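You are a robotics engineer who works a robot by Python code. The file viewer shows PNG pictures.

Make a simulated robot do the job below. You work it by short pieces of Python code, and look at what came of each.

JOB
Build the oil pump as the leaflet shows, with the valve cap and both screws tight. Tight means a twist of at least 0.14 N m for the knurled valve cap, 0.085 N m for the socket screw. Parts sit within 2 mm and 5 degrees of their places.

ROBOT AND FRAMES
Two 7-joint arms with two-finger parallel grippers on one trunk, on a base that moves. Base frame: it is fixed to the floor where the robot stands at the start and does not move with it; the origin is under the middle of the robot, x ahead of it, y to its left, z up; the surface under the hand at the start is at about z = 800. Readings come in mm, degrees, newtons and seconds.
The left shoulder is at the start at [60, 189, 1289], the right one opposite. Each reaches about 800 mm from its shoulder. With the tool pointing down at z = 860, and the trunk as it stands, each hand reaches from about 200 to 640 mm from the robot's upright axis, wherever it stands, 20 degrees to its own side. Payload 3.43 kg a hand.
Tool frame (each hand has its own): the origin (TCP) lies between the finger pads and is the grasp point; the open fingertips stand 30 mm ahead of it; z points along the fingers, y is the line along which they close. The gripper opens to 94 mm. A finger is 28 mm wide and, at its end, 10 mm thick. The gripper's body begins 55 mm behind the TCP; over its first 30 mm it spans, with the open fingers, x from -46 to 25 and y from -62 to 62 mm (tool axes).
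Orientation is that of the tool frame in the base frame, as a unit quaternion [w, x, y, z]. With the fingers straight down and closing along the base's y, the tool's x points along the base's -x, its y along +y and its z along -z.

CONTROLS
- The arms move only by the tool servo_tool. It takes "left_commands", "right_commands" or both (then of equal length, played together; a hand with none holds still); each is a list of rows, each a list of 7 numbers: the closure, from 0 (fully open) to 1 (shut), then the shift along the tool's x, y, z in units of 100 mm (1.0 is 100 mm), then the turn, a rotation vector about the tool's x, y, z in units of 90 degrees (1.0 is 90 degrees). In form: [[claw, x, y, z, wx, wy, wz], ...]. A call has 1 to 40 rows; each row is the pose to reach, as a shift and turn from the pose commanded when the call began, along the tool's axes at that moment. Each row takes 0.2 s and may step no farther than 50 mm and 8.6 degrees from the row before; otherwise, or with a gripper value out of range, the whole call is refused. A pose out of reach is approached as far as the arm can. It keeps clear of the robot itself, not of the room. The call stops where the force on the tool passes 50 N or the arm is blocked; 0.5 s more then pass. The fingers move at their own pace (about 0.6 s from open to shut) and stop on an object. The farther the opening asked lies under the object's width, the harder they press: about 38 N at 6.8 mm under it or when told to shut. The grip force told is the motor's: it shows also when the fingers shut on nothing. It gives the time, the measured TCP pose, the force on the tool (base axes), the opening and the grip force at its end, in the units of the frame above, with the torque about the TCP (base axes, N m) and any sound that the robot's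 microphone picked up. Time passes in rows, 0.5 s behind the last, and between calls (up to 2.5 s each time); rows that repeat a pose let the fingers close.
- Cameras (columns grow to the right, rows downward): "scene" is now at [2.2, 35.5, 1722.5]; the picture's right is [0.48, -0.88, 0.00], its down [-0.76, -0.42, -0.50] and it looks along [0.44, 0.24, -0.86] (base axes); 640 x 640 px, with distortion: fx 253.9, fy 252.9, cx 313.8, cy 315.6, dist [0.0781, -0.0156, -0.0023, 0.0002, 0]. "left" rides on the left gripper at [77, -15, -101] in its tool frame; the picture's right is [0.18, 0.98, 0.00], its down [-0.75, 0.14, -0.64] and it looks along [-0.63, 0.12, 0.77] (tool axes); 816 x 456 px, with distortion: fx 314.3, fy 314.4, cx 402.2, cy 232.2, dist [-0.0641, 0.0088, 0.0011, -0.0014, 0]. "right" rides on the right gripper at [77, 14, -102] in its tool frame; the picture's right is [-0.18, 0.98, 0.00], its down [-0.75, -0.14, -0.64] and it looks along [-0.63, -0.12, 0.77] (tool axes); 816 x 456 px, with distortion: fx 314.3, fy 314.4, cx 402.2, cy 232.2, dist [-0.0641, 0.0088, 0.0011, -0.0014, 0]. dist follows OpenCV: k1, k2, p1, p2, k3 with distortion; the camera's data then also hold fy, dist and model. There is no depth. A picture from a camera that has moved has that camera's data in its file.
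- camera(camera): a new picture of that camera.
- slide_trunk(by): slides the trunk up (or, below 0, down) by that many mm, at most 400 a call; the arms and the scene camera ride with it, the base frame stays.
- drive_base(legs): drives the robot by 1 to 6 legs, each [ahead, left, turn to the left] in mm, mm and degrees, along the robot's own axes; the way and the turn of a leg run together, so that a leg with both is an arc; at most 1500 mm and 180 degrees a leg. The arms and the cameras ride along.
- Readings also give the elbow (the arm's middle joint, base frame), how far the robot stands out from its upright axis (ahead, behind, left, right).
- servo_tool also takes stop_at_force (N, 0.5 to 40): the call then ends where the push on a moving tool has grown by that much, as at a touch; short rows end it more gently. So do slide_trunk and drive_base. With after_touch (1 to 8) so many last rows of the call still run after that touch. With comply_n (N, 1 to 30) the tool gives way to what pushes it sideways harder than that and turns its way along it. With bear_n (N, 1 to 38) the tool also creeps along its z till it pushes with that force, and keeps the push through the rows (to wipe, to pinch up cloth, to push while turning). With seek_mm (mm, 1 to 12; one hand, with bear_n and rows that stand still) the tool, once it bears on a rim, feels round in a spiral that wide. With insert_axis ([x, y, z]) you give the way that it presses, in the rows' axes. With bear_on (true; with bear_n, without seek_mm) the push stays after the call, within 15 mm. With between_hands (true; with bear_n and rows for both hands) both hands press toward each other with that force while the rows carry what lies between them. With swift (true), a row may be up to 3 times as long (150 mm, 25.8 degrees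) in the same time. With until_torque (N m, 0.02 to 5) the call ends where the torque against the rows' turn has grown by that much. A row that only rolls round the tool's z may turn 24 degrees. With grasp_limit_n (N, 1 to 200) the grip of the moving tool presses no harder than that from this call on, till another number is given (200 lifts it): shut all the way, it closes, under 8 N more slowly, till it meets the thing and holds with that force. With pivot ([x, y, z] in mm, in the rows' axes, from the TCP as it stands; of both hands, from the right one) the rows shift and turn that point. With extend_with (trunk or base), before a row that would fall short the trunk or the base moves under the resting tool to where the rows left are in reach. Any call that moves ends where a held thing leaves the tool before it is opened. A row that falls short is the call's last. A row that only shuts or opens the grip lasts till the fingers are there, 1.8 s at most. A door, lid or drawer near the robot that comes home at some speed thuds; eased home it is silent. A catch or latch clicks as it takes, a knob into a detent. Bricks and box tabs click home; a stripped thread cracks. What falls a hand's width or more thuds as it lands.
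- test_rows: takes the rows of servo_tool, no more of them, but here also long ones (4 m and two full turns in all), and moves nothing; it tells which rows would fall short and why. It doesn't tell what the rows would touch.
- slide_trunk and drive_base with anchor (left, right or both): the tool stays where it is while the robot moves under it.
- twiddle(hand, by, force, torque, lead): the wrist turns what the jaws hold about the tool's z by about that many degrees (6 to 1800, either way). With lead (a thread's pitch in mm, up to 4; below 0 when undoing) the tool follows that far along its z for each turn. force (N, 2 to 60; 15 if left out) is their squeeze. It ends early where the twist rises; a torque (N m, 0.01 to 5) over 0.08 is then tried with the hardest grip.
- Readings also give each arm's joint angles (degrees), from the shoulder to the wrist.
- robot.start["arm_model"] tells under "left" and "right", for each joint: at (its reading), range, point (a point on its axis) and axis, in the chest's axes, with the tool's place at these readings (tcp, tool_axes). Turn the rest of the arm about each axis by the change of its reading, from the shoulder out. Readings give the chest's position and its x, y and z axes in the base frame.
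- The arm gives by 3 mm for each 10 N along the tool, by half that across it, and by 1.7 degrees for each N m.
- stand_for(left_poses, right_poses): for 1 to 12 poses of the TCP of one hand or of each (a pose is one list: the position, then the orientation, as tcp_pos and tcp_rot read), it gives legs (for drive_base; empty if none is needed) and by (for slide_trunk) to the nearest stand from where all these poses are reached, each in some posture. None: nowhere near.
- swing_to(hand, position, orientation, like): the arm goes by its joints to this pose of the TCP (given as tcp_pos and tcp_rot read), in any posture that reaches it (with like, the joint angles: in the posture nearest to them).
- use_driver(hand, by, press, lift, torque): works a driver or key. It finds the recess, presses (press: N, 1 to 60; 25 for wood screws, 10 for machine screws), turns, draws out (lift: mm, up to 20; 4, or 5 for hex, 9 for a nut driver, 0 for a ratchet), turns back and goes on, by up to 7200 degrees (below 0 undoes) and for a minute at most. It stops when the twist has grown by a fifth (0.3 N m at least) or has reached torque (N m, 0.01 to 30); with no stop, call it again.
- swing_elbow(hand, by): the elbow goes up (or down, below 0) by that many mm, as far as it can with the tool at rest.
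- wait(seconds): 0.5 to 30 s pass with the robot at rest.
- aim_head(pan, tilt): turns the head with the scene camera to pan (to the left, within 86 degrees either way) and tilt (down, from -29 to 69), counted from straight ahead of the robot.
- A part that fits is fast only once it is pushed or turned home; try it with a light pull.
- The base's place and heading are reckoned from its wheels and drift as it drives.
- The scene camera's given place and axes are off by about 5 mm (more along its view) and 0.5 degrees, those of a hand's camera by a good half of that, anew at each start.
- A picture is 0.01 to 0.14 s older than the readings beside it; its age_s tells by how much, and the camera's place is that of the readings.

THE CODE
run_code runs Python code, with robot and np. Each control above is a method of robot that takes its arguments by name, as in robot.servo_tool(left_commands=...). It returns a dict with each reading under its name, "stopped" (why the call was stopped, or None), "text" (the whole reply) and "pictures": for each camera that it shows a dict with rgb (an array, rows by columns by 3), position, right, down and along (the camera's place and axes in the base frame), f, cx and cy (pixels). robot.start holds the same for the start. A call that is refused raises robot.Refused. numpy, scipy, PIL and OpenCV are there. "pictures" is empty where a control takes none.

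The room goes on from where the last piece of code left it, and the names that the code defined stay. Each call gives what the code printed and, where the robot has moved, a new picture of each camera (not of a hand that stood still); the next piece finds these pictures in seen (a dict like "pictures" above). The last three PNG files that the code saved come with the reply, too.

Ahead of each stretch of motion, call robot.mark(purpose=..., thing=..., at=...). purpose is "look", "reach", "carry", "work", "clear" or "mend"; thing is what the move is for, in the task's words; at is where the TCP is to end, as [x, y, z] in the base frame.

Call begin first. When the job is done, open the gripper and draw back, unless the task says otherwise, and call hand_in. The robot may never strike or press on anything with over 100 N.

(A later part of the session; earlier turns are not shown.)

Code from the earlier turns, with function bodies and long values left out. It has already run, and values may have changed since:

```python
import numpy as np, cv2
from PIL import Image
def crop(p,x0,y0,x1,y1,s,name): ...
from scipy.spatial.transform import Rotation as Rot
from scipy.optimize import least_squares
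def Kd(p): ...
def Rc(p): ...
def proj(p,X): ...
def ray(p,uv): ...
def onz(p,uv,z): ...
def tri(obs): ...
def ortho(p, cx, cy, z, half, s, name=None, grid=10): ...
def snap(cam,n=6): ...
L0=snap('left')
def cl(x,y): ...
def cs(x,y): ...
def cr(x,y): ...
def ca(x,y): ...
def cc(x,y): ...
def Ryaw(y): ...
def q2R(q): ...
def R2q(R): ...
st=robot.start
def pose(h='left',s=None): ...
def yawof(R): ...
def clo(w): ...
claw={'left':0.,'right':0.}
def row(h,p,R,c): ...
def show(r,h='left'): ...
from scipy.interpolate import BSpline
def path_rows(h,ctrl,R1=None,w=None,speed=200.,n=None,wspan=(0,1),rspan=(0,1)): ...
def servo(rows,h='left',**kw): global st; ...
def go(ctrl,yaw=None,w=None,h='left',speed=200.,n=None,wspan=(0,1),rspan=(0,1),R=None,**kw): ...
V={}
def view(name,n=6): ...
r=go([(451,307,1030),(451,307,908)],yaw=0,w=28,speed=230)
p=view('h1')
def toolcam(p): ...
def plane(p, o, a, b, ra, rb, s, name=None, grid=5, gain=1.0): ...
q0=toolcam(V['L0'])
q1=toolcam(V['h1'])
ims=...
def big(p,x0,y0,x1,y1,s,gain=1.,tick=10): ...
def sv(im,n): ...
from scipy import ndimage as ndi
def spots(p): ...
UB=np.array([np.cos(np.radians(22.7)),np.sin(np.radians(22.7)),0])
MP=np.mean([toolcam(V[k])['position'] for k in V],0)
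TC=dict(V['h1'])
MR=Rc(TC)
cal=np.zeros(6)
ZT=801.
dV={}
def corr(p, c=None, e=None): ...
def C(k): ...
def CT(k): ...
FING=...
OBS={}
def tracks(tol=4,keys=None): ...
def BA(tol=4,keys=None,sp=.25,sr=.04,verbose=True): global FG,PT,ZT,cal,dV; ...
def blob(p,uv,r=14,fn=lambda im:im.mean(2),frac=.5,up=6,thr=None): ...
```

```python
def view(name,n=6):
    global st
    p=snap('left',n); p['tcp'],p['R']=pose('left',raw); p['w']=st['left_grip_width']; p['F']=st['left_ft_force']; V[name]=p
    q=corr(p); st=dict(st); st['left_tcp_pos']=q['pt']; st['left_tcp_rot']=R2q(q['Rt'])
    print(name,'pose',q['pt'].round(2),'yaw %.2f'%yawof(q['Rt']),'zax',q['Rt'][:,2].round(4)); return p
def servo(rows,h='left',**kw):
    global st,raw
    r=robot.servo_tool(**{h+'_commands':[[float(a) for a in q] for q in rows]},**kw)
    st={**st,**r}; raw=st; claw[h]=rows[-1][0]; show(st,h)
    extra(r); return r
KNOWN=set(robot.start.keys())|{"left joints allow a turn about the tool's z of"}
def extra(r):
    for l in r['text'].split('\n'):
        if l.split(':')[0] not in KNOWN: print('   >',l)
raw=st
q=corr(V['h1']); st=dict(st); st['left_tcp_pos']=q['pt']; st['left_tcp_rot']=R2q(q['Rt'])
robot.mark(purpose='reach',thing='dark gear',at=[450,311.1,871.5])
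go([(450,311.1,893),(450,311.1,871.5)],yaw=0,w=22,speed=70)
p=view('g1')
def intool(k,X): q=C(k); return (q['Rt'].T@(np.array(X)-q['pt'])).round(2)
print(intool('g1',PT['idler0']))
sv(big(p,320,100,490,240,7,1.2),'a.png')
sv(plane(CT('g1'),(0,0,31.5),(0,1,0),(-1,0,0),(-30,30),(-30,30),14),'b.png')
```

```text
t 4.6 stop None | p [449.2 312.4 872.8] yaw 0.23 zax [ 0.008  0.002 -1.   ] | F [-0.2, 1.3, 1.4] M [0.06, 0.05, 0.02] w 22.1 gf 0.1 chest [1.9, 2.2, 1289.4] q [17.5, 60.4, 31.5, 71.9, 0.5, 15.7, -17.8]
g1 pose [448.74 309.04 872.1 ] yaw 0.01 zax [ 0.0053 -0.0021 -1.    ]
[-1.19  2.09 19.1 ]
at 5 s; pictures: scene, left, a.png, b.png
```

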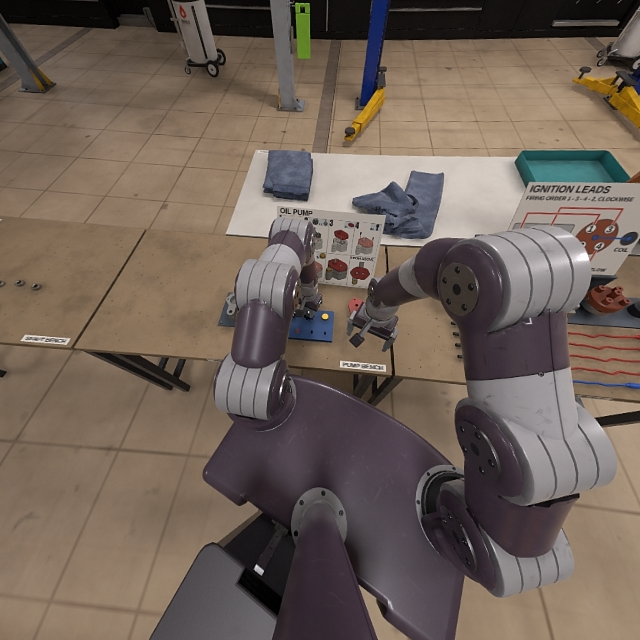

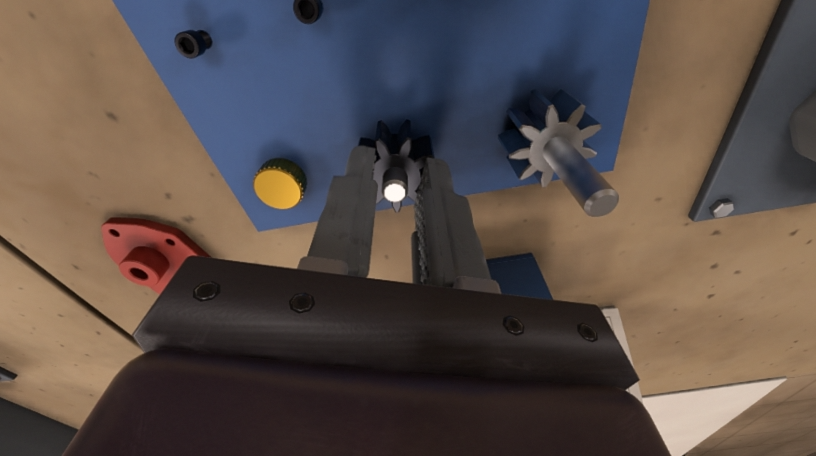

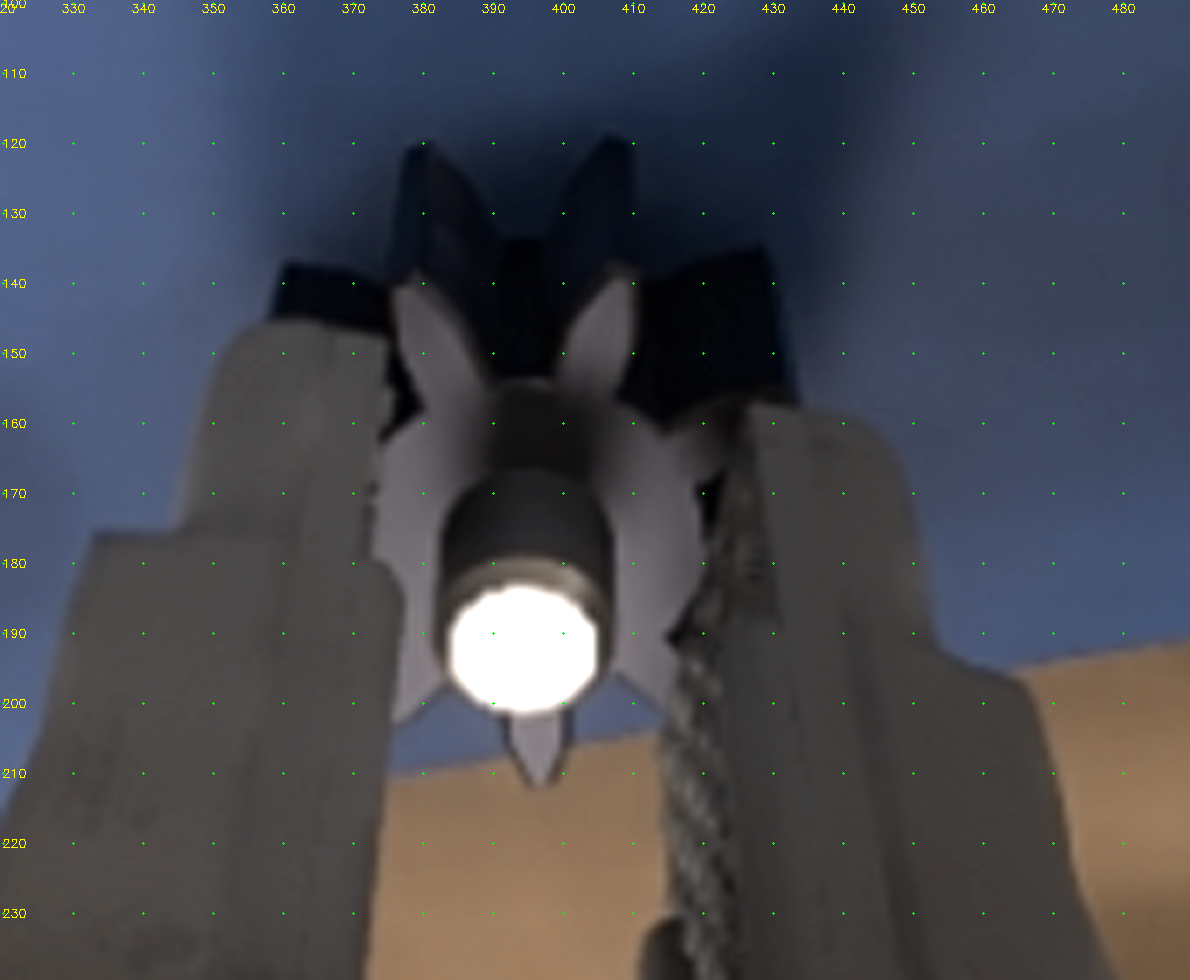

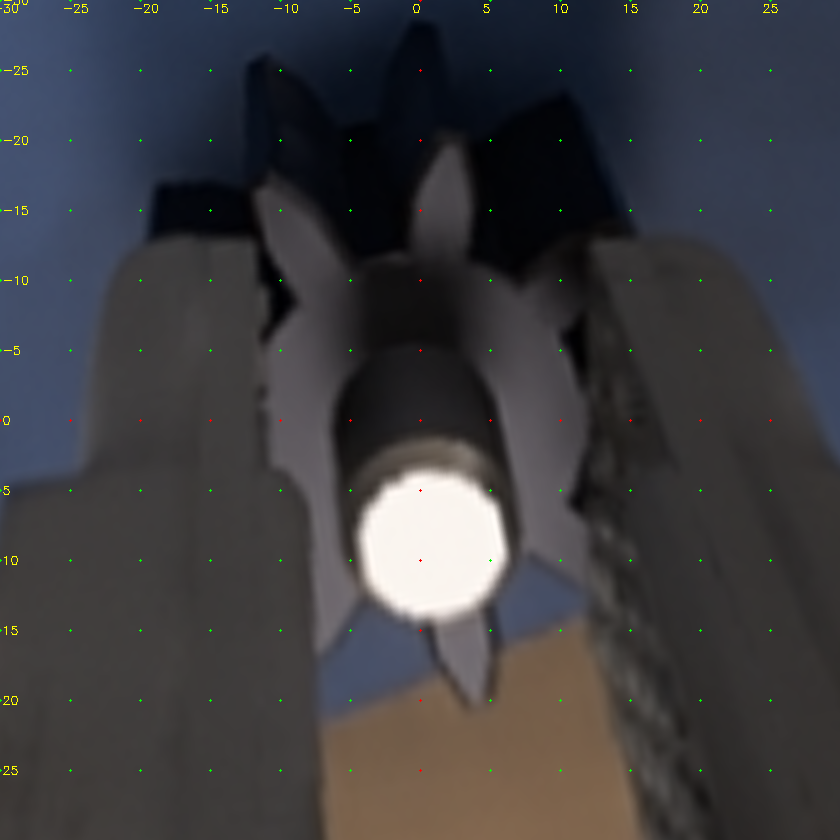

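```python
for i in range(2):
    r=robot.camera(camera='left'); print(r['text']); pp=r['pictures']['left']; print(pp['position'],pp['right'],pp['along'])
pp=raw['pictures'].get('left'); print(raw['pictures'].keys()); 
if pp: print(pp['position'],pp['right'],pp['along'])
print(raw['left_tcp_pos'],raw['left_tcp_rot'],raw['chest axes'])
for k in V:
    q=toolcam(V[k]); print(q['position'],Rc(q).round(4).tolist())
def FK(s,h='left'):
    m=robot.start['arm_model'][h]; p=np.array(m['tcp']); R=np.array(m['tool_axes']).T
    for j in range(6,-1,-1):
        Q=Rot.from_rotvec(np.array(m['axis'][j])*(s[h+'_joint angles'][j]-m['at'][j]),degrees=True).as_matrix(); o=np.array(m['point'][j])
        p=o+Q@(p-o); R=Q@R
    A=np.array(s['chest axes']).T
    return np.array(s['chest position'])+A@p, A@R
print(FK(raw),FK(robot.start))
```

```text
taken
[371.2 296.1 973.7] [-0.1859  0.9826 -0.0018] [ 0.6366  0.119  -0.762 ]
taken
[371.2 296.1 973.7] [-0.1859  0.9826 -0.0018] [ 0.6366  0.119  -0.762 ]
dict_keys([])
[449.2, 312.4, 872.8] [0.004, -0.002, 1.0, 0.001] [[1.0, 0.0, -0.0014], [0.0, 1.0, -0.0011], [0.0014, 0.0011, 1.0]]
[  76.78217811  -13.15724986 -101.86767839] [[0.1857, 0.9826, -0.0021], [-0.7511, 0.1406, -0.6451], [-0.6336, 0.1214, 0.7641]]
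[  77.23113661  -13.13716998 -102.0994432 ] [[0.1858, 0.9826, -0.0003], [-0.7527, 0.1421, -0.6428], [-0.6316, 0.1197, 0.766]]
[  77.25436166  -15.78703817 -101.55310448] [[0.182, 0.9833, 0.0023], [-0.7542, 0.1411, -0.6413], [-0.6309, 0.115, 0.7673]]
(array([447.77010842, 311.08400553, 873.17086513]), array([[-9.99958697e-01, -3.26294084e-03,  8.71742784e-03],
       [-3.16128096e-03,  9.99996550e-01,  6.14869658e-04],
       [-8.71949139e-03,  5.86431028e-04, -9.99965564e-01]])) (array([ 321.53080744,  393.00562871, 1156.79143745]), array([[-0.99999891, -0.00184972,  0.00132814],
       [-0.00175174,  0.99999998,  0.00109558],
       [-0.00133022,  0.00109312, -1.00000213]]))
at 5 s; pictures: none, as the robot has not moved
```

```python
# rebuild the commanded pose
def compose(P_,rw):
    return P_[0]+P_[1]@(np.array(rw[1:4])*100), P_[1]@Rot.from_rotvec(np.array(rw[4:7])*90,degrees=True).as_matrix()
def relrow(P_,p,R,c=0): return [c]+list(P_[1].T@(np.array(p)-P_[0])/100)+list(Rot.from_matrix(P_[1].T@R).as_rotvec(degrees=True)/90)
ps=pose('left',robot.start)
cm=(ps[0].copy(),Ryaw(0))
cm=compose(cm,relrow(ps,(451,307,908),Ryaw(0))); print(cm[0],cm[1][:,2],yawof(cm[1]))
q=corr(V['h1']); cm=compose(cm,relrow((q['pt'],q['Rt']),(450,311.1,871.5),Ryaw(0))); print(cm[0],cm[1][:,2],yawof(cm[1]))
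CMD={'left':cm,'right':(pose('right',robot.start)[0],Ryaw(0))}
MR=np.mean([Rc(toolcam(V[k])) for k in V],0); TC['right'],TC['down'],TC['along']=MR; MR=Rc(TC); MP=np.array([77,-14.7,-101.4])
def prior(p):
    Rt=Rc(p).T@MR; pt=p['position']-Rt@MP
    p['pp']=(pt+p['tcp'])/2; p['Rp']=Rot.from_matrix([Rt,p['R']]).mean().as_matrix()
for k in V: prior(V[k])
TC['pp']=np.zeros(3); TC['Rp']=np.eye(3)
def corr(p,c=None,e=None):
    c=cal if c is None else c
    q=dict(p); Rt=p['Rp']; pt=p['pp']
    if e is not None:
        Rt=Rot.from_rotvec(e[3:],degrees=True).as_matrix()@Rt; pt=pt+e[:3]
    q['Rt']=Rt; q['pt']=pt
    q['position']=pt+Rt@(MP+c[:3])
    q['right'],q['down'],q['along']=MR@Rot.from_rotvec(c[3:],degrees=True).as_matrix().T@Rt.T
    return q
def view(name,n=6):
    p=snap('left',n); p['tcp'],p['R']=pose('left',raw); p['w']=raw['left_grip_width']; p['F']=raw['left_ft_force']; p['cmd']=CMD['left']; prior(p); V[name]=p
    print(name,'pose',p['pp'].round(2),'yaw %.2f'%yawof(p['Rp']),'zax',p['Rp'][:,2].round(4),'| cmd',CMD['left'][0].round(2),'%.2f'%yawof(CMD['left'][1]),CMD['left'][1][:,2].round(4)); return p
FING+= [(22.1,1,-1,(375.0,147.6)),(22.1,1,1,(426.3,157.0))]
OBS['idler0']['g1']=blob(V['g1'],(394,192),16)[0]
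OBS['boltA']['g1']=blob(V['g1'],(723,208),15)[0]
cal=np.zeros(6); dV={}
BA(6,sp=.8,sr=.12); BA(2.5,sp=.8,sr=.12)
for k in V: q=C(k); print(k,q['pt'].round(2),q['Rt'][:,2].round(4),yawof(q['Rt']))
print(intool('g1',PT['idler0']))
```

```text
[452.16316122 307.75302028 908.34287934] [ 0.00399798  0.00200399 -0.99999   ] 0.11459152082900126
[451.09035099 311.43075193 870.6273061 ] [ 7.25968469e-03 -8.14407192e-04 -9.99973317e-01] -0.002521708011594237
cal [-1.91  3.04  0.84 -0.2   0.12 -0.17] sd [0.56 0.36 0.77 0.12 0.19 0.14 1.4 ] ZT 799.58 fing [13.55  0.73 29.98] tracks 18
[[0.2, -0.4], [-0.2, 0.3], [-0.0, -0.0], [0.1, 0.2], [0.1, 0.3], [-0.2, -0.2], [0.5, 0.0], [-0.2, 0.3], [0.1, -0.1]]
L0 13 med 0.09 [-0.09  0.16 -0.16  0.05 -0.02  0.03]
h1 21 med 0.06 [-0.25 -0.51  0.59  0.01  0.05  0.01]
g1 15 med 0.08 [ 0.35  0.32 -0.39 -0.05 -0.01 -0.03]
idler0 [450.01 311.6  853.99] {'L0': [-0.1, 0.2], 'h1': [-0.1, -0.0], 'g1': [0.1, -0.0]}
boltA [446.61 535.83 812.25] {'L0': [0.0, -0.1], 'h1': [0.0, -0.0], 'g1': [-0.0, 0.1]}
drive0 [420.62 380.48 884.63] {'L0': [0.0, -0.4], 'h1': [-0.0, 0.1]}
cal [-1.91  3.04  0.84 -0.2   0.12 -0.17] sd [0.56 0.36 0.77 0.12 0.19 0.14 1.4 ] ZT 799.58 fing [13.55  0.73 29.98] tracks 18
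[[0.2, -0.4], [-0.2, 0.3], [-0.0, -0.0], [0.1, 0.2], [0.1, 0.3], [-0.2, -0.2], [0.5, 0.0], [-0.2, 0.3], [0.1, -0.1]]
L0 13 med 0.09 [-0.09  0.16 -0.16  0.05 -0.02  0.03]
h1 21 med 0.06 [-0.25 -0.51  0.59  0.01  0.05  0.01]
g1 15 med 0.08 [ 0.35  0.32 -0.39 -0.05 -0.01 -0.03]
idler0 [450.01 311.6  853.99] {'L0': [-0.1, 0.2], 'h1': [-0.1, -0.0], 'g1': [0.1, -0.0]}
boltA [446.61 535.83 812.25] {'L0': [0.0, -0.1], 'h1': [0.0, -0.0], 'g1': [-0.0, 0.1]}
drive0 [420.62 380.48 884.63] {'L0': [0.0, -0.4], 'h1': [-0.0, 0.1]}
L0 [ 322.72  395.01 1155.87] [-2.6e-03  1.0e-04 -1.0e+00] -0.04454065792472249
h1 [451.31 307.83 910.13] [-0.0031  0.0043 -1.    ] 0.15752637821473428
g1 [449.35 311.94 872.4 ] [ 7.3e-03 -3.0e-04 -1.0e+00] 0.12175056949154123
[-0.52 -0.33 18.42]
at 5 s; pictures: none, as the robot has not moved
```

```python
def pose(h='left',s=None):
    if s is None: return CMD[h][0].copy(),CMD[h][1].copy()
    return np.array(s[h+'_tcp_pos'],float),q2R(s[h+'_tcp_rot'])
def servo(rows,h='left',**kw):
    global st,raw
    r=robot.servo_tool(**{h+'_commands':[[float(a) for a in q] for q in rows]},**kw)
    st={**st,**r}; raw=st; claw[h]=rows[-1][0]; show(st,h); extra(r)
    CMD[h]=compose(CMD[h],rows[-1])
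    if r['stopped'] or 'bear_n' in kw or 'comply_n' in kw:
        CMD[h]=(pose(h,raw)[0],CMD[h][1]); print('   (commanded place re-read)')
    return r
def grip(w,n=1,**kw): return servo([[clo(w),0,0,0,0,0,0]]*n,**kw)
grip(0)
p=view('g1c')
print('stub px',blob(p,(394,192),11)[0])
if 7<raw['left_grip_width']<13:
    robot.mark(purpose='carry',thing='dark gear',at=[369,560,962])
    c=CMD['left'][0]
    go([(c[0],c[1],930),(c[0],c[1],1005),(369,560,1005),(369,560,962)],yaw=22,speed=220,rspan=(.15,.95))
    p=view('h2')
    print('stub px',blob(p,(394,192),11)[0])
    sv(big(p,290,10,570,230,5,1.1),'a.png')
```

```text
t 5.1 stop None | p [449.3 312.8 872.9] yaw 0.23 zax [ 0.006  0.002 -1.   ] | F [0.0, -0.8, 1.8] M [0.0, -0.01, 0.02] w 10.9 gf 37.7 chest [2.2, 2.1, 1289.3] q [17.5, 60.3, 31.4, 71.9, 0.4, 15.8, -17.8]
   > left_mean force: [-0.58, 0.25, 1.55]
   > right_mean force: [0.03, -0.3, 0.01]
g1c pose [449.14 311.96 872.88] yaw 0.15 zax [ 5.4e-03  7.0e-04 -1.0e+00] | cmd [451.09 311.43 870.63] -0.00 [ 7.3e-03 -8.0e-04 -1.0e+00]
stub px [397.73938881 192.16214438]
t 8.3 stop None | p [367.8 560.2 960.1] yaw 21.79 zax [-0.0023  0.0016 -1.    ] | F [-0.6, 0.1, -1.7] M [-0.02, 0.01, 0.02] w 10.9 gf 38.0 chest [2.4, 2.8, 1288.4] q [50.2, 57.1, 22.2, 65.7, -0.3, 34.8, -28.1]
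h2 pose [368.41 560.63 961.23] yaw 21.82 zax [-0.0025  0.0011 -1.    ] | cmd [369. 560. 962.] 22.00 [ 0. -0. -1.]
stub px [398.53554271 194.02991293]
at 8 s; pictures: scene, left, a.png
```

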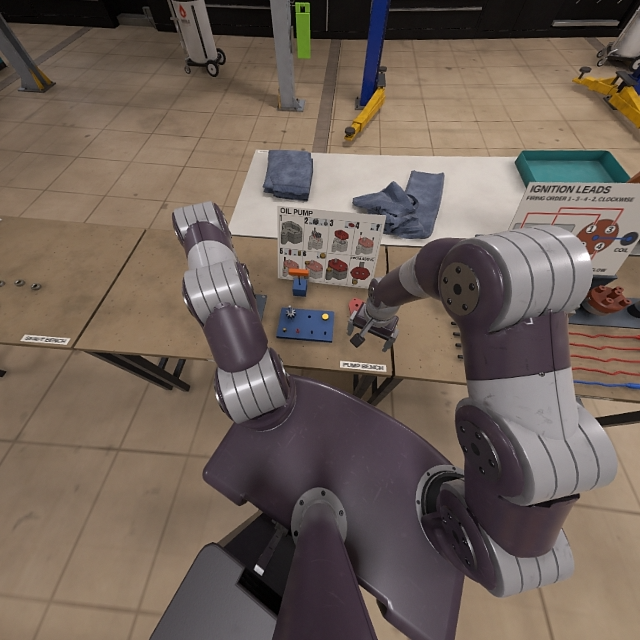

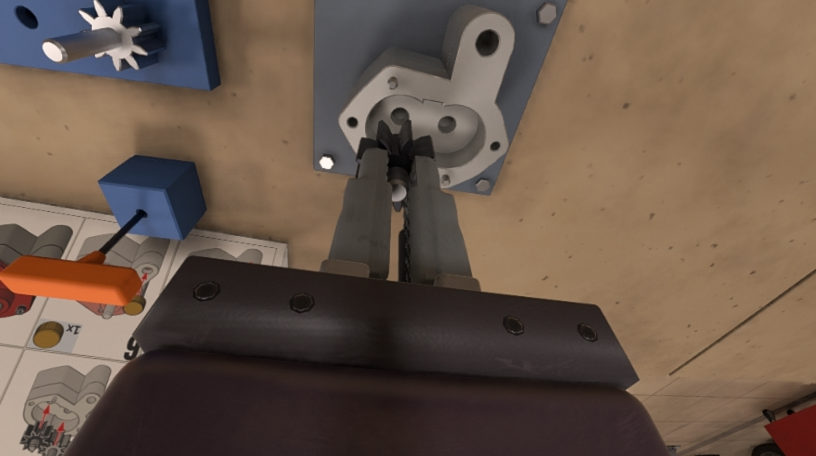

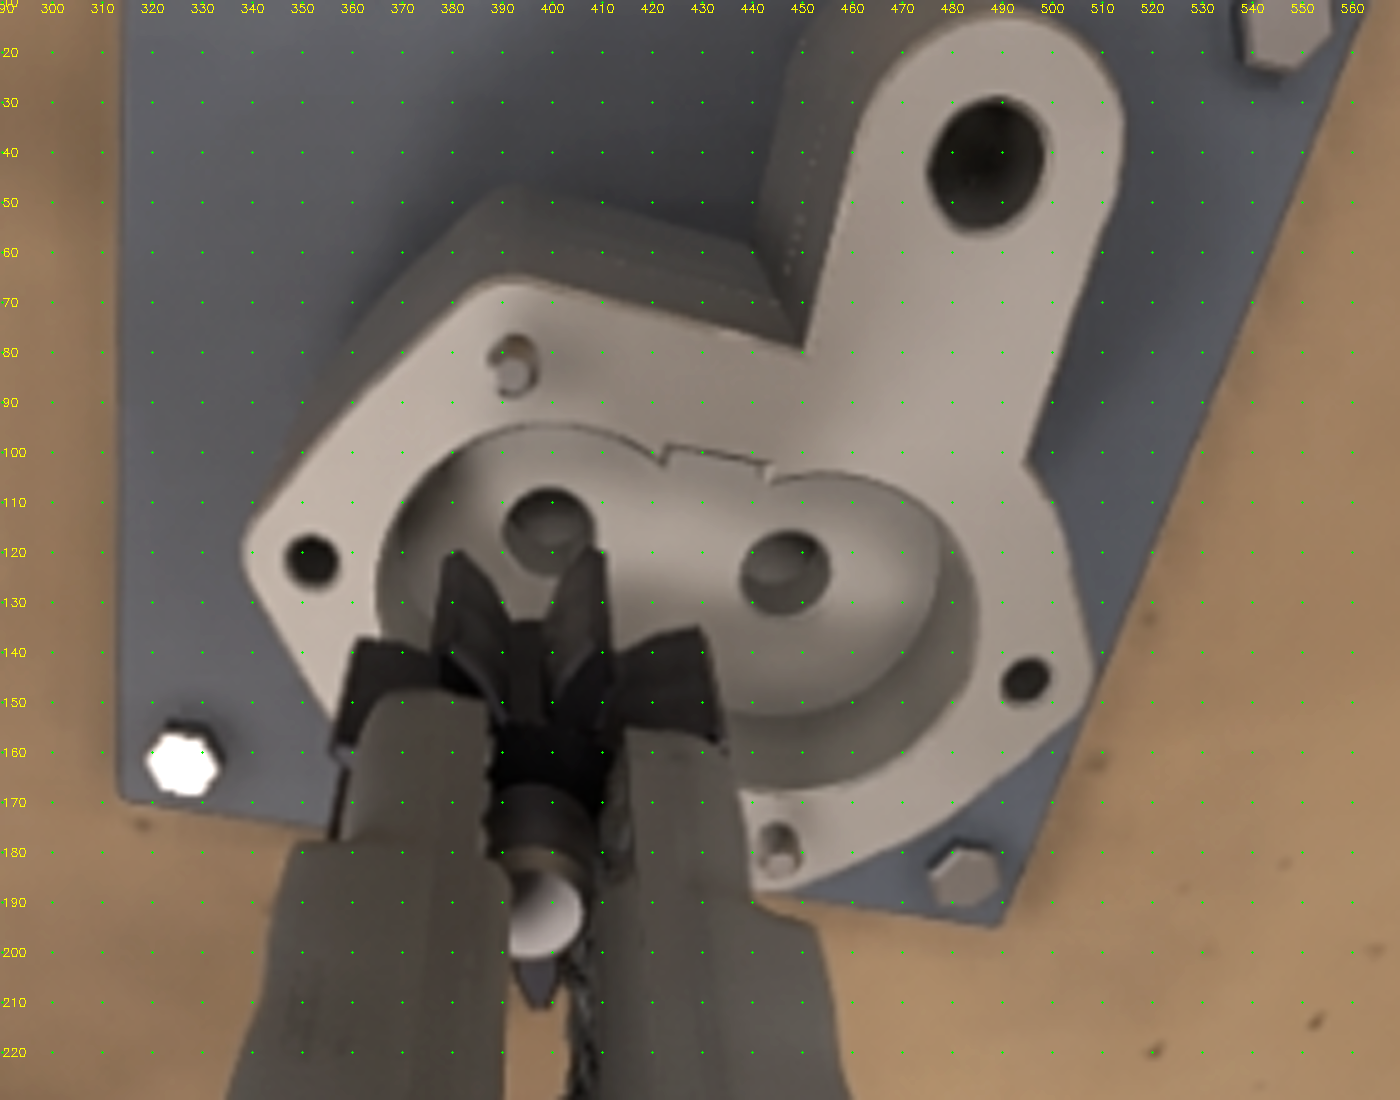

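```python
def hole(k,uv,z,rad,fn=lambda im:im.mean(2),frac=.5,ret=False):
    # centre of a round feature, found in the level plane z and taken back to the picture
    q=C(k); X=onz(q,uv,z); s=12; half=rad
    for it in range(2):
        g=fn(ortho(q,X[0],X[1],z,half,s,None,0).astype(np.float32)); n=g.shape[0]
        yy,xx=np.mgrid[0:n,0:n]; rr=np.hypot(yy+.5-n/2,xx+.5-n/2)/s
        v=np.median(g[rr<rad*.3]); b=np.median(g[(rr>rad*.88)&(rr<rad)]); t=b+(v-b)*frac
        lab,_=ndi.label((g>t if v>t else g<t)&(rr<rad)); l=np.bincount(lab[(rr<rad*.4)&(lab>0)]).argmax()
        m=ndi.binary_fill_holes(lab==l)
        X=np.array([X[0]+half-(yy[m].mean()+.5)/s,X[1]+half-(xx[m].mean()+.5)/s,z])
    d=2*np.sqrt(m.sum()/np.pi)/s
    print('  hole',k,X.round(2),'dia %.2f'%d)
    return X if ret else proj(q,X)
OBS['valve']={'L0':hole('L0',cc(803,398),868,10),'h2':hole('h2',(487,42),868,10)}
OBS['scrR']={'L0':hole('L0',cc(402,796),868,5.5),'h2':hole('h2',(352,122),868,5.5)}
OBS['scrL']={'L0':hole('L0',cc(919,700),868,5.5),'h2':hole('h2',(494.5,145.5),868,5.5)}
OBS['boreI']={'L0':hole('L0',cc(528,715),846,9),'h2':(399.3,115.8)}
OBS['boreD']={'L0':hole('L0',cc(707,682),846,9),'h2':hole('h2',(446.5,124),846,9,frac=.45)}
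OBS['boltA']['h2']=hole('h2',(326,162.3),812,9)
OBS['boltB']={'L0':cc(893,857),'h2':hole('h2',(482.5,185),812,8.5)}
OBS['drive0']['h2']=hole('h2',(54,50),884.6,8,frac=.7)
BA(6,sp=.8,sr=.12,verbose=False); BA(2.5,sp=.8,sr=.12)
for k in V: q=C(k); print(k,q['pt'].round(2),q['Rt'][:,2].round(4),yawof(q['Rt']))
zt=np.mean([PT[n][2] for n in ('valve','scrR','scrL')])
sv(ortho(C('h2'),348,578,zt,60,9,None,5),'a.png')
sv(plane(CT('h2'),(0,0,53.5),(0,1,0),(-1,0,0),(-30,30),(-30,30),14,gain=1.5),'b.png')
sv(big(V['h2'],0,200,220,456,5,1.1,0)[::-1,::-1].copy(),'c.png')
```

```text
hole L0 [300.36 576.45 868.  ] dia 12.53
  hole h2 [300.56 576.46 868.  ] dia 12.83
  hole L0 [379.9  534.89 868.  ] dia 5.88
  hole h2 [380.03 535.07 868.  ] dia 6.72
  hole L0 [343.26 621.78 868.  ] dia 5.87
  hole h2 [343.5 621.6 868. ] dia 6.42
  hole L0 [367.98 561.89 846.  ] dia 13.24
  hole L0 [354.53 593.04 846.  ] dia 12.43
  hole h2 [354.98 593.38 846.  ] dia 13.12
  hole h2 [447.03 536.13 812.  ] dia 11.50
  hole h2 [390.69 668.03 812.  ] dia 12.52
  hole h2 [421.04 381.18 884.6 ] dia 9.04
cal [-1.92  3.2   0.77 -0.16  0.14 -0.11] sd [0.48 0.27 0.76 0.09 0.14 0.12 1.15] ZT 799.16 fing [13.55  0.74 29.98] tracks 35
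idler0 [450.16 311.56 853.68] 
boltA [446.84 535.7  812.1 ] 
drive0 [420.76 380.41 884.81] 
valve [300.23 575.84 869.43] 
scrR [379.68 534.61 868.67] 
scrL [342.98 620.69 869.68] 
boreI [367.63 561.93 845.42] 
boreD [355.06 593.59 844.82] 
boltB [390.56 668.06 811.8 ] 
cal [-1.98  3.23  0.74 -0.15  0.17 -0.11] sd [0.48 0.27 0.76 0.09 0.14 0.12 1.15] ZT 799.09 fing [13.55  0.74 29.98] tracks 34
[[0.2, -0.3], [-0.1, 0.4], [-0.0, -0.1], [0.1, 0.2], [0.0, 0.4], [-0.2, -0.3], [0.5, 0.0], [-0.3, 0.3], [0.1, -0.1]]
L0 33 med 0.06 [-0.23  0.63 -0.26  0.02 -0.08  0.02]
h1 22 med 0.08 [-0.17 -0.54  0.6  -0.01  0.11 -0.  ]
g1 16 med 0.10 [ 0.31  0.23 -0.48 -0.05  0.01 -0.05]
g1c 11 med 0.09 [ 0.42  0.15 -0.43 -0.03 -0.   -0.03]
h2 27 med 0.05 [-0.31 -0.48  0.65  0.08  0.03  0.03]
idler0 [450.09 311.54 853.73] {'L0': [-0.0, 0.3], 'h1': [-0.1, -0.1], 'g1': [0.1, 0.0]}
boltA [446.79 535.69 812.02] {'L0': [-0.0, -0.0], 'h1': [0.0, -0.0], 'g1': [-0.0, 0.1], 'h2': [0.0, -0.1]}
drive0 [420.74 380.41 884.77] {'L0': [-0.1, -0.2], 'h1': [0.0, 0.2], 'h2': [0.1, -0.2]}
valve [300.18 575.86 869.31] {'L0': [0.1, -0.1], 'h2': [-0.1, 0.0]}
scrR [379.72 534.65 868.4 ] {'L0': [0.0, -0.0], 'h2': [-0.0, 0.0]}
scrL [343.04 620.95 869.13] {'L0': [0.0, -0.0], 'h2': [-0.0, 0.0]}
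boreI [367.66 562.   845.09] {'L0': [0.1, -0.5], 'h2': [-0.1, 0.2]}
boreD [355.09 593.72 844.38] {'L0': [-0.0, 0.1], 'h2': [0.0, -0.0]}
boltB [390.81 668.6  810.78] {'L0': [0.1, 0.2], 'h2': [0.0, -0.1]}
L0 [ 322.58  395.48 1155.77] [-1.6e-03 -4.0e-04 -1.0e+00] -0.05516940515248639
h1 [451.39 307.8  910.14] [-0.004  0.004 -1.   ] 0.14831310013950968
g1 [449.32 311.85 872.31] [ 6.9e-03 -3.0e-04 -1.0e+00] 0.10633645436734387
g1c [449.55 312.11 872.45] [ 5.4e-03  1.0e-04 -1.0e+00] 0.12173659329184656
h2 [368.1  560.16 961.88] [-0.003   0.0024 -1.    ] 21.85829312218278
at 8 s; pictures: a.png, b.png, c.png
```

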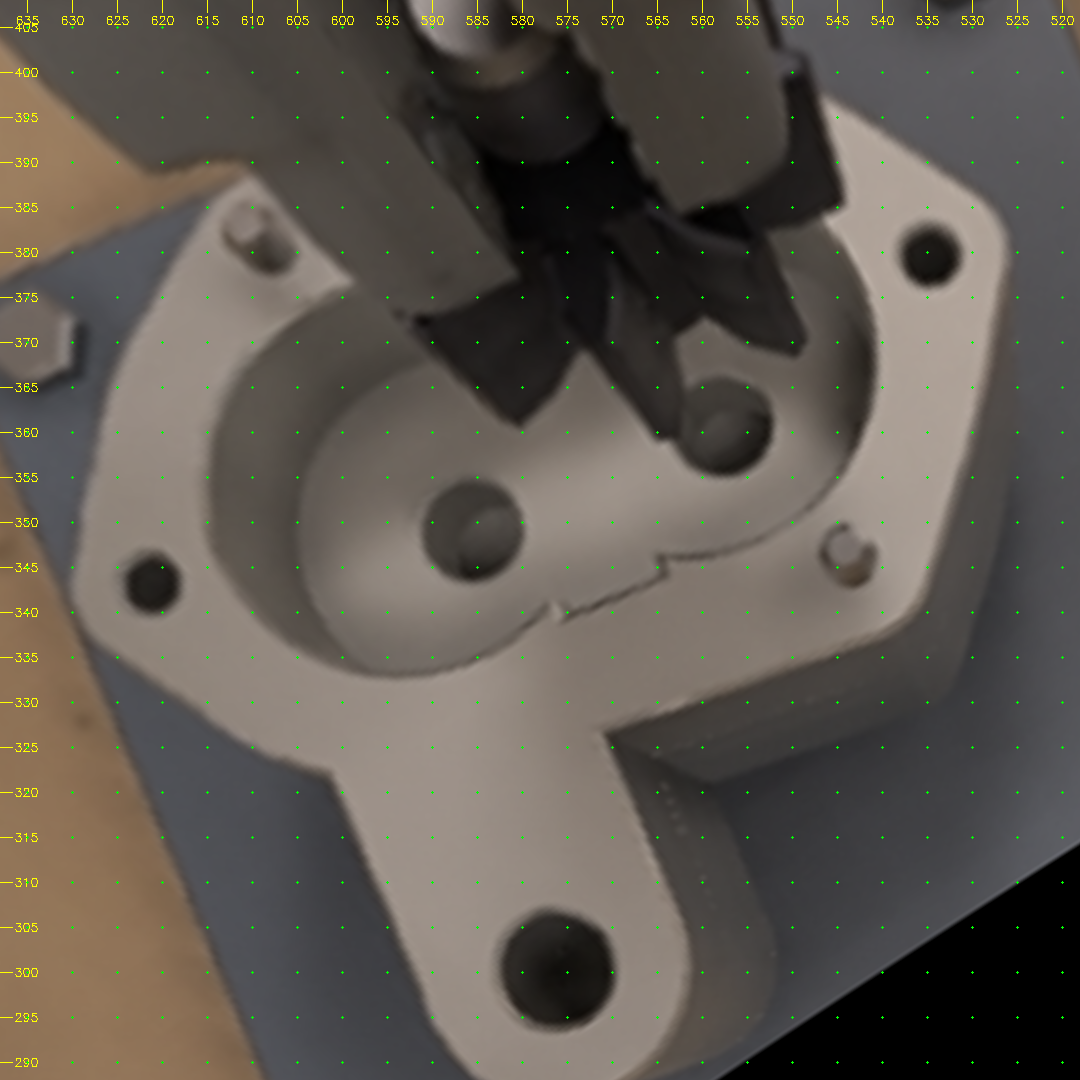

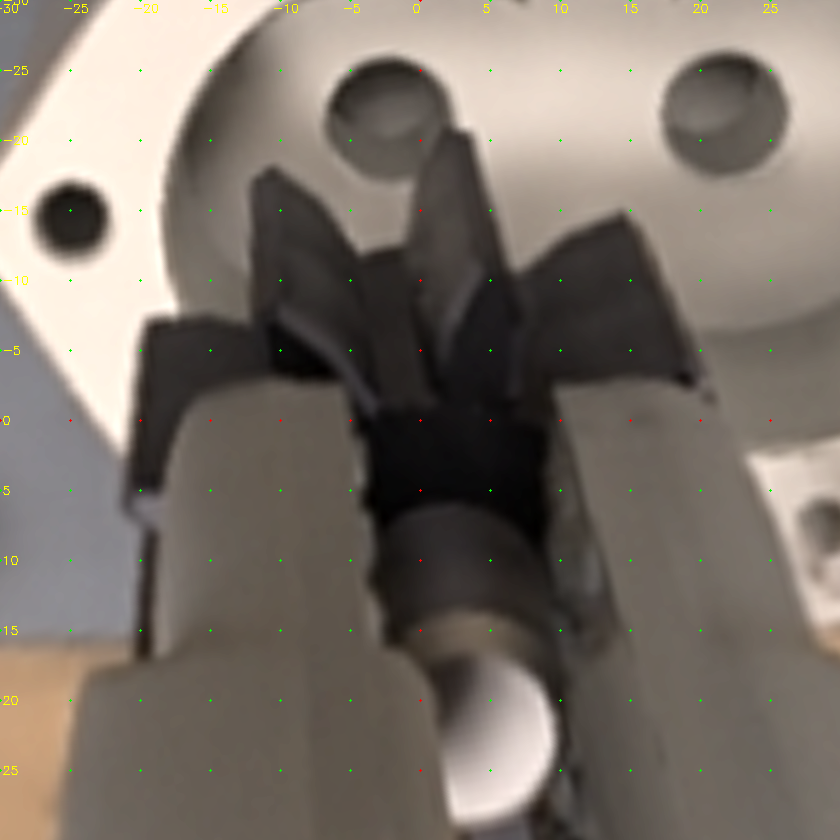

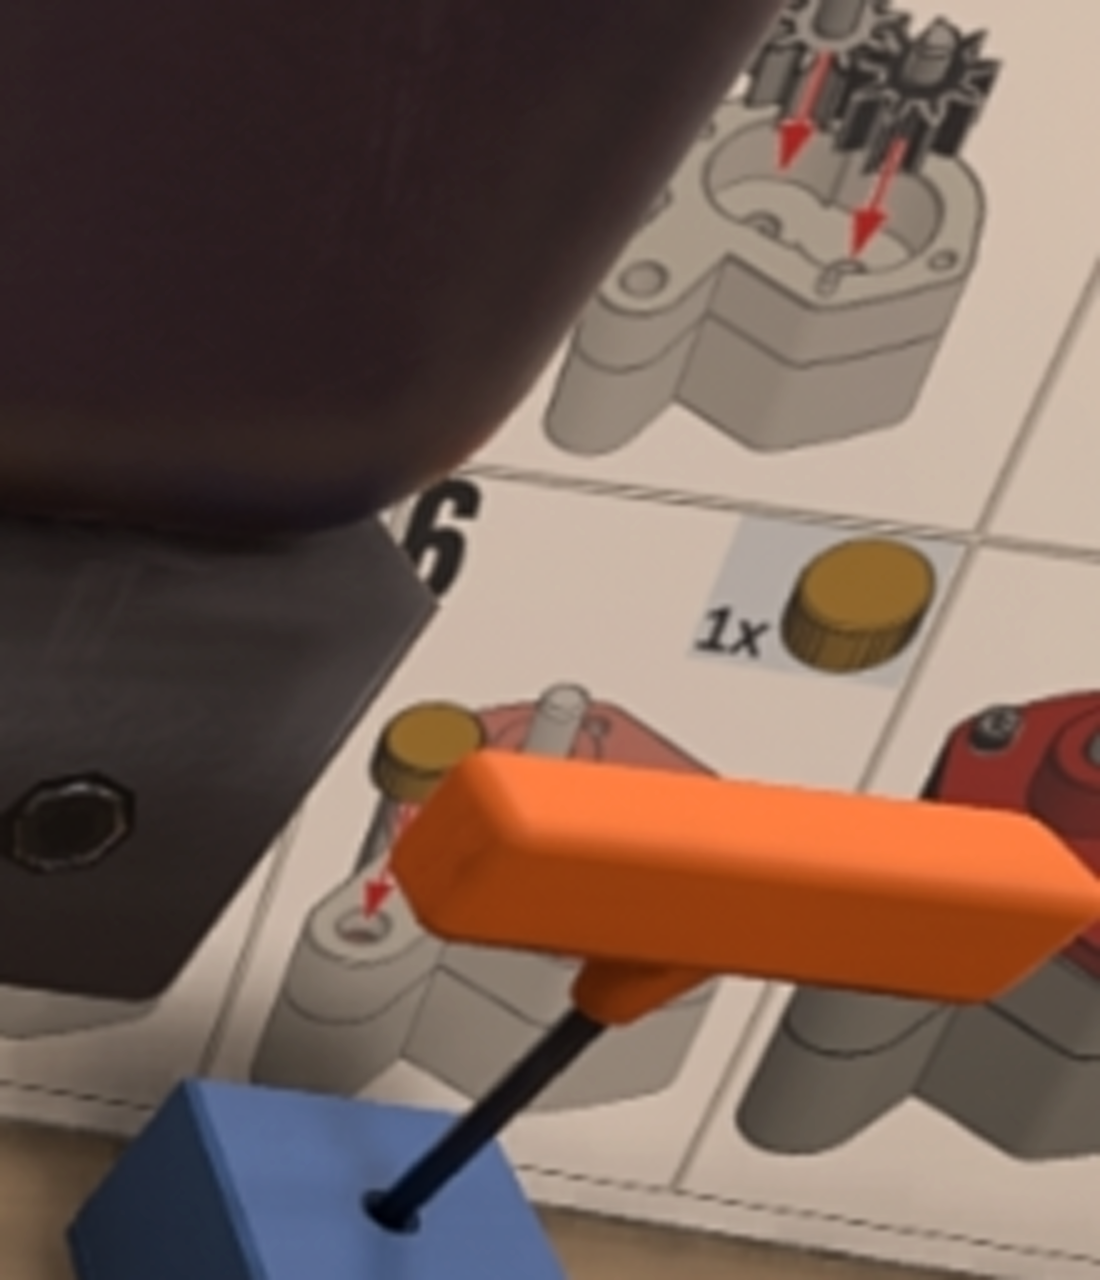

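```python
def mapspots():
    global MAP
    out=[]
    for t in tracks(2.0,[k for k in V if k in dV]):
        Xs=np.array([onz(C(k),uv,ZT) for k,uv in t['o'].items()]); ws=np.array([1/np.linalg.norm(X-C(k)['position'])**2 for X,k in zip(Xs,t['o'])])
        out.append((Xs*ws[:,None]).sum(0)/ws.sum())
    MAP=np.array(out); print('map',len(MAP))
def loc(k,named={},wn=1.5):
    p=V[k]
    if 'spots' not in p: p['spots']=spots(p)
    for n,uv in named.items(): OBS.setdefault(n,{})[k]=np.array(uv)
    nm=[n for n in OBS if k in OBS[n] and n in PT]
    e=dV.get(k,np.zeros(6))
    for tol in (5,2):
        uv=proj(corr(p,cal,e),MAP); A=[];B=[];W=[]
        front=((MAP-corr(p,cal,e)['position'])@Rc(corr(p,cal,e))[2])>30
        for s_ in p['spots']:
            d=np.linalg.norm(uv-s_,axis=1)+1e3*(~front); j=d.argmin()
            if d[j]<tol: A.append(MAP[j]);B.append(s_);W.append(1)
        for n in nm: A.append(PT[n]);B.append(OBS[n][k]);W.append(wn)
        A=np.array(A).reshape(-1,3);B=np.array(B).reshape(-1,2);W=np.array(W)[:,None]
        f=lambda e: np.r_[e/np.array([.8]*3+[.12]*3),((proj(corr(p,cal,e),A)-B)*W/.25).ravel()]
        e=least_squares(f,e,loss='soft_l1',f_scale=1.5).x
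    dV[k]=e; q=C(k); rs=proj(q,A)-B
    print('loc',k,len(A),'med %.2f'%np.median(np.linalg.norm(rs,axis=1)),q['pt'].round(2),'yaw %.2f'%yawof(q['Rt']),q['Rt'][:,2].round(4),{n:rs[len(A)-len(nm)+i].round(1).tolist() for i,n in enumerate(nm)})
def axis_in_tool(k): return C(k)['Rt'].T@np.array([0,0,-1.])
def aim(k,pt_tool,target,ax=None,yaw=None):
    # commanded pose that brings a point of the tool to target, judged from view k
    q=C(k); R=q['Rt']
    if yaw is not None: R=Rot.from_euler('z',yaw-yawof(R),degrees=True).as_matrix()@R
    if ax is not None:
        a=R@(np.array(ax)/np.linalg.norm(ax)); R=Rot.from_rotvec(np.cross(a,[0,0,-1.])).as_matrix()@R
    pw=np.array(target,float)-R@np.array(pt_tool,float)
    c=V[k]['cmd']
    return c[0]+pw-q['pt'], R@q['Rt'].T@c[1]
def inworld(k,x): q=C(k); return (q['pt']+q['Rt']@np.array(x,float)).round(2)
mapspots()
HC=(PT['scrR']+PT['scrL'])/2; HV=(PT['scrL']-PT['scrR'])*[1,1,0]; HV/=np.linalg.norm(HV); HC[2]=869
BI=HC-17*HV; BD=HC+17*HV
axI=axis_in_tool('g1c'); topI=np.array([-0.5,-0.1,18.6]); botI=topI+axI*36.6
print(BI,BD,axI,botI,intool('g1c',PT['idler0']))
pt,R=aim('h2',botI,BI+[0,0,4],axI,22)
robot.mark(purpose='carry',thing='dark gear',at=[368,562,900.5])
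go([(pt[0],pt[1],945),pt],R=R,speed=70)
p=view('h3'); loc('h3')
def auto(k,spec):
    o={}
    for n,rad in spec.items(): o[n]=hole(k,proj(C(k),PT[n]),PT[n][2],rad)
    loc(k,o)
auto('h3',{'valve':10,'scrR':5.5,'scrL':5.5})
print('gear bottom',inworld('h3',botI),'top',inworld('h3',topI),'bore',BI)
sv(big(p,270,30,570,230,5,1.1),'a.png')
```

```text
map 34
[368.02863438 562.15061133 869.        ] [354.72833523 593.44121763 869.        ] [ 5.44831661e-03 -9.47506533e-05  9.99985153e-01] [-0.30059161 -0.10346787 55.19945661] [-0.44 -0.58 18.72]
t 9.5 stop None | p [366.9 562.2 928.1] yaw 21.90 zax [ 0.0051  0.0051 -1.    ] | F [0.2, 0.4, -1.3] M [-0.02, 0.03, 0.0] w 10.9 gf 38.0 chest [2.4, 2.8, 1288.4] q [50.5, 62.7, 22.1, 61.9, 0.1, 32.9, -28.7]
h3 pose [367.43 562.75 928.49] yaw 21.92 zax [ 0.0037  0.004  -1.    ] | cmd [368.33 561.86 928.32] 22.14 [ 8.e-03 -3.e-04 -1.e+00]
loc h3 16 med 0.11 [367.74 562.7  928.33] yaw 21.84 [ 0.0032  0.0043 -1.    ] {}
  hole h3 [300.1  575.9  869.31] dia 12.80
  hole h3 [379.74 534.75 868.4 ] dia 6.86
  hole h3 [342.74 620.97 869.13] dia 6.11
loc h3 19 med 0.09 [367.87 562.63 928.36] yaw 21.84 [ 0.0025  0.0043 -1.    ] {'valve': [0.0, 0.0], 'scrR': [0.0, -0.2], 'scrL': [-0.2, 0.3]}
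gear bottom [368.33 562.88 873.17] top [368.42 562.8  909.77] bore [368.02863438 562.15061133 869.        ]
at 10 s; pictures: scene, left, a.png
```

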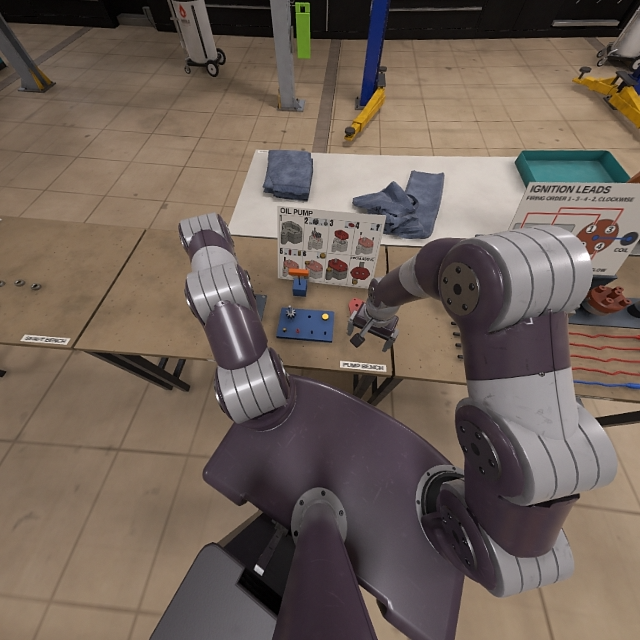

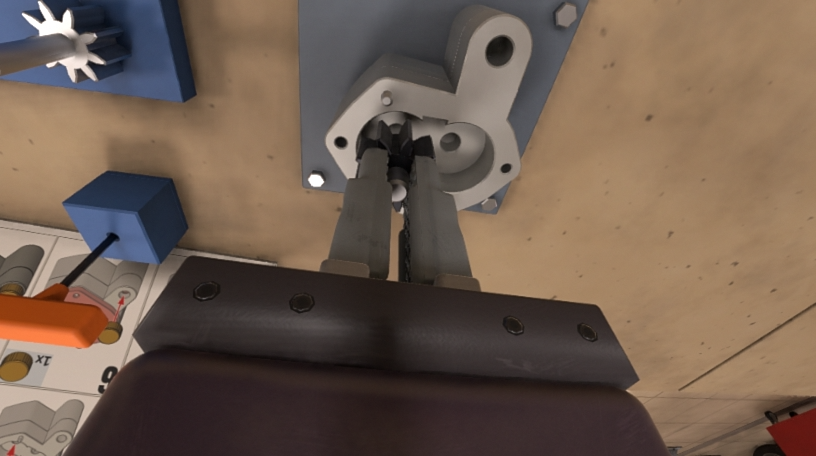

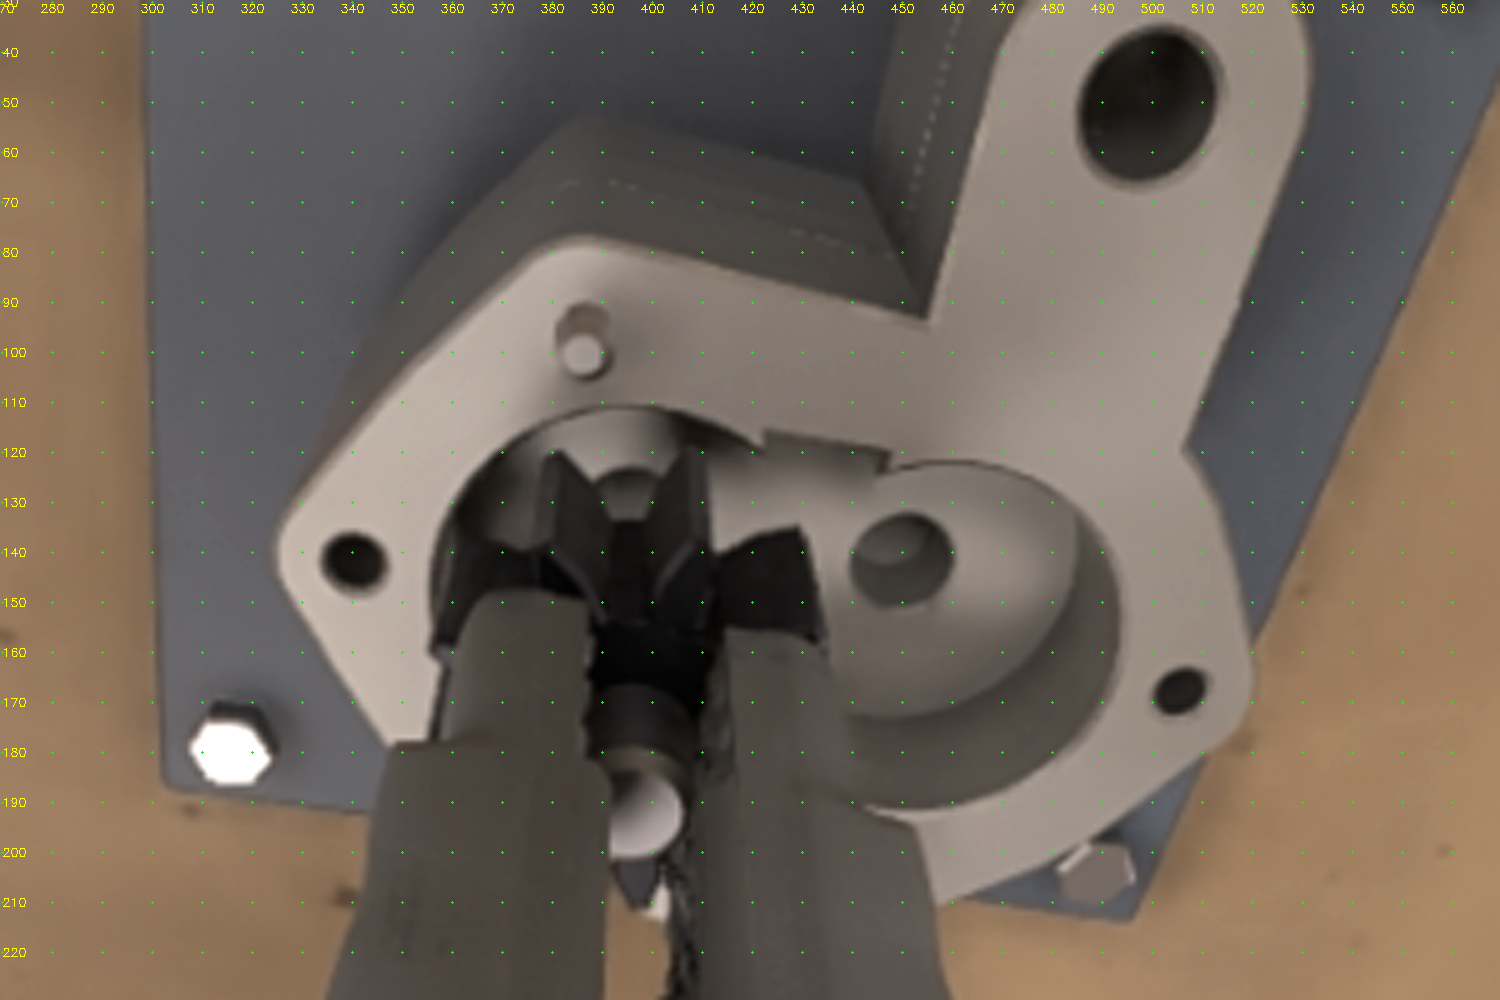

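```python
def line_rows(pts,R=None,c=None):
    P_=CMD['left']; R=P_[1] if R is None else R
    return [relrow(P_,p,R,claw['left'] if c is None else c) for p in pts]
def descend(pt,zend,R=None,step=3.,f=6,first=1.5,**kw):
    z0=CMD['left'][0][2]; zs=np.linspace(z0-first,zend,max(2,int(np.ceil((z0-first-zend)/step))+1))
    return servo(line_rows([(pt[0],pt[1],z) for z in zs],R),stop_at_force=f,**kw)
pt,R=aim('h3',botI,BI+[0,0,4])
print(pt)
r=descend(pt,897.5,R,step=3,f=6)
p=view('i1'); loc('i1'); auto('i1',{'valve':10,'scrR':5.5,'scrL':5.5})
print('gear bottom',inworld('i1',botI),'top',inworld('i1',topI),'bore',BI)
sv(big(p,270,30,570,230,5,1.1),'a.png')
```

```text
[368.03365193 561.12785889 928.15543745]
t 12.6 stop stopped in row 11 (left hand): the force on the tool changed by as much as was asked; the commanded pose now lies on the row's line, as far along as the tool got | p [367.7 562.3 900.9] yaw 21.90 zax [ 0.0079  0.0015 -1.    ] | F [0.8, 2.3, -0.7] M [0.11, -0.03, -0.02] w 10.9 gf 37.8 chest [2.4, 3.1, 1288.3] q [50.6, 67.3, 21.8, 58.8, 0.5, 31.5, -29.1]
   > stopped in row 11 (left hand): the force on the tool changed by as much as was asked; the commanded pose now lies on the row's line, as far along as the tool got
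   (commanded place re-read)
i1 pose [367.62 562.48 900.81] yaw 21.87 zax [ 0.0076  0.0011 -1.    ] | cmd [367.7 562.3 900.9] 22.14 [ 8.e-03 -3.e-04 -1.e+00]
loc i1 13 med 0.06 [367.3  561.88 900.19] yaw 21.85 [ 0.0069  0.0027 -1.    ] {}
  hole i1 [300.11 575.81 869.31] dia 12.67
  hole i1 [379.86 534.7  868.4 ] dia 6.96
  hole i1 [342.74 620.9  869.13] dia 6.06
loc i1 16 med 0.10 [367.4  561.88 900.17] yaw 21.85 [ 0.0062  0.0027 -1.    ] {'valve': [0.1, 0.1], 'scrR': [0.1, -0.4], 'scrL': [-0.3, 0.3]}
gear bottom [368.06 562.04 844.97] top [368.01 562.02 881.57] bore [368.02863438 562.15061133 869.        ]
at 13 s; pictures: scene, left, a.png
```

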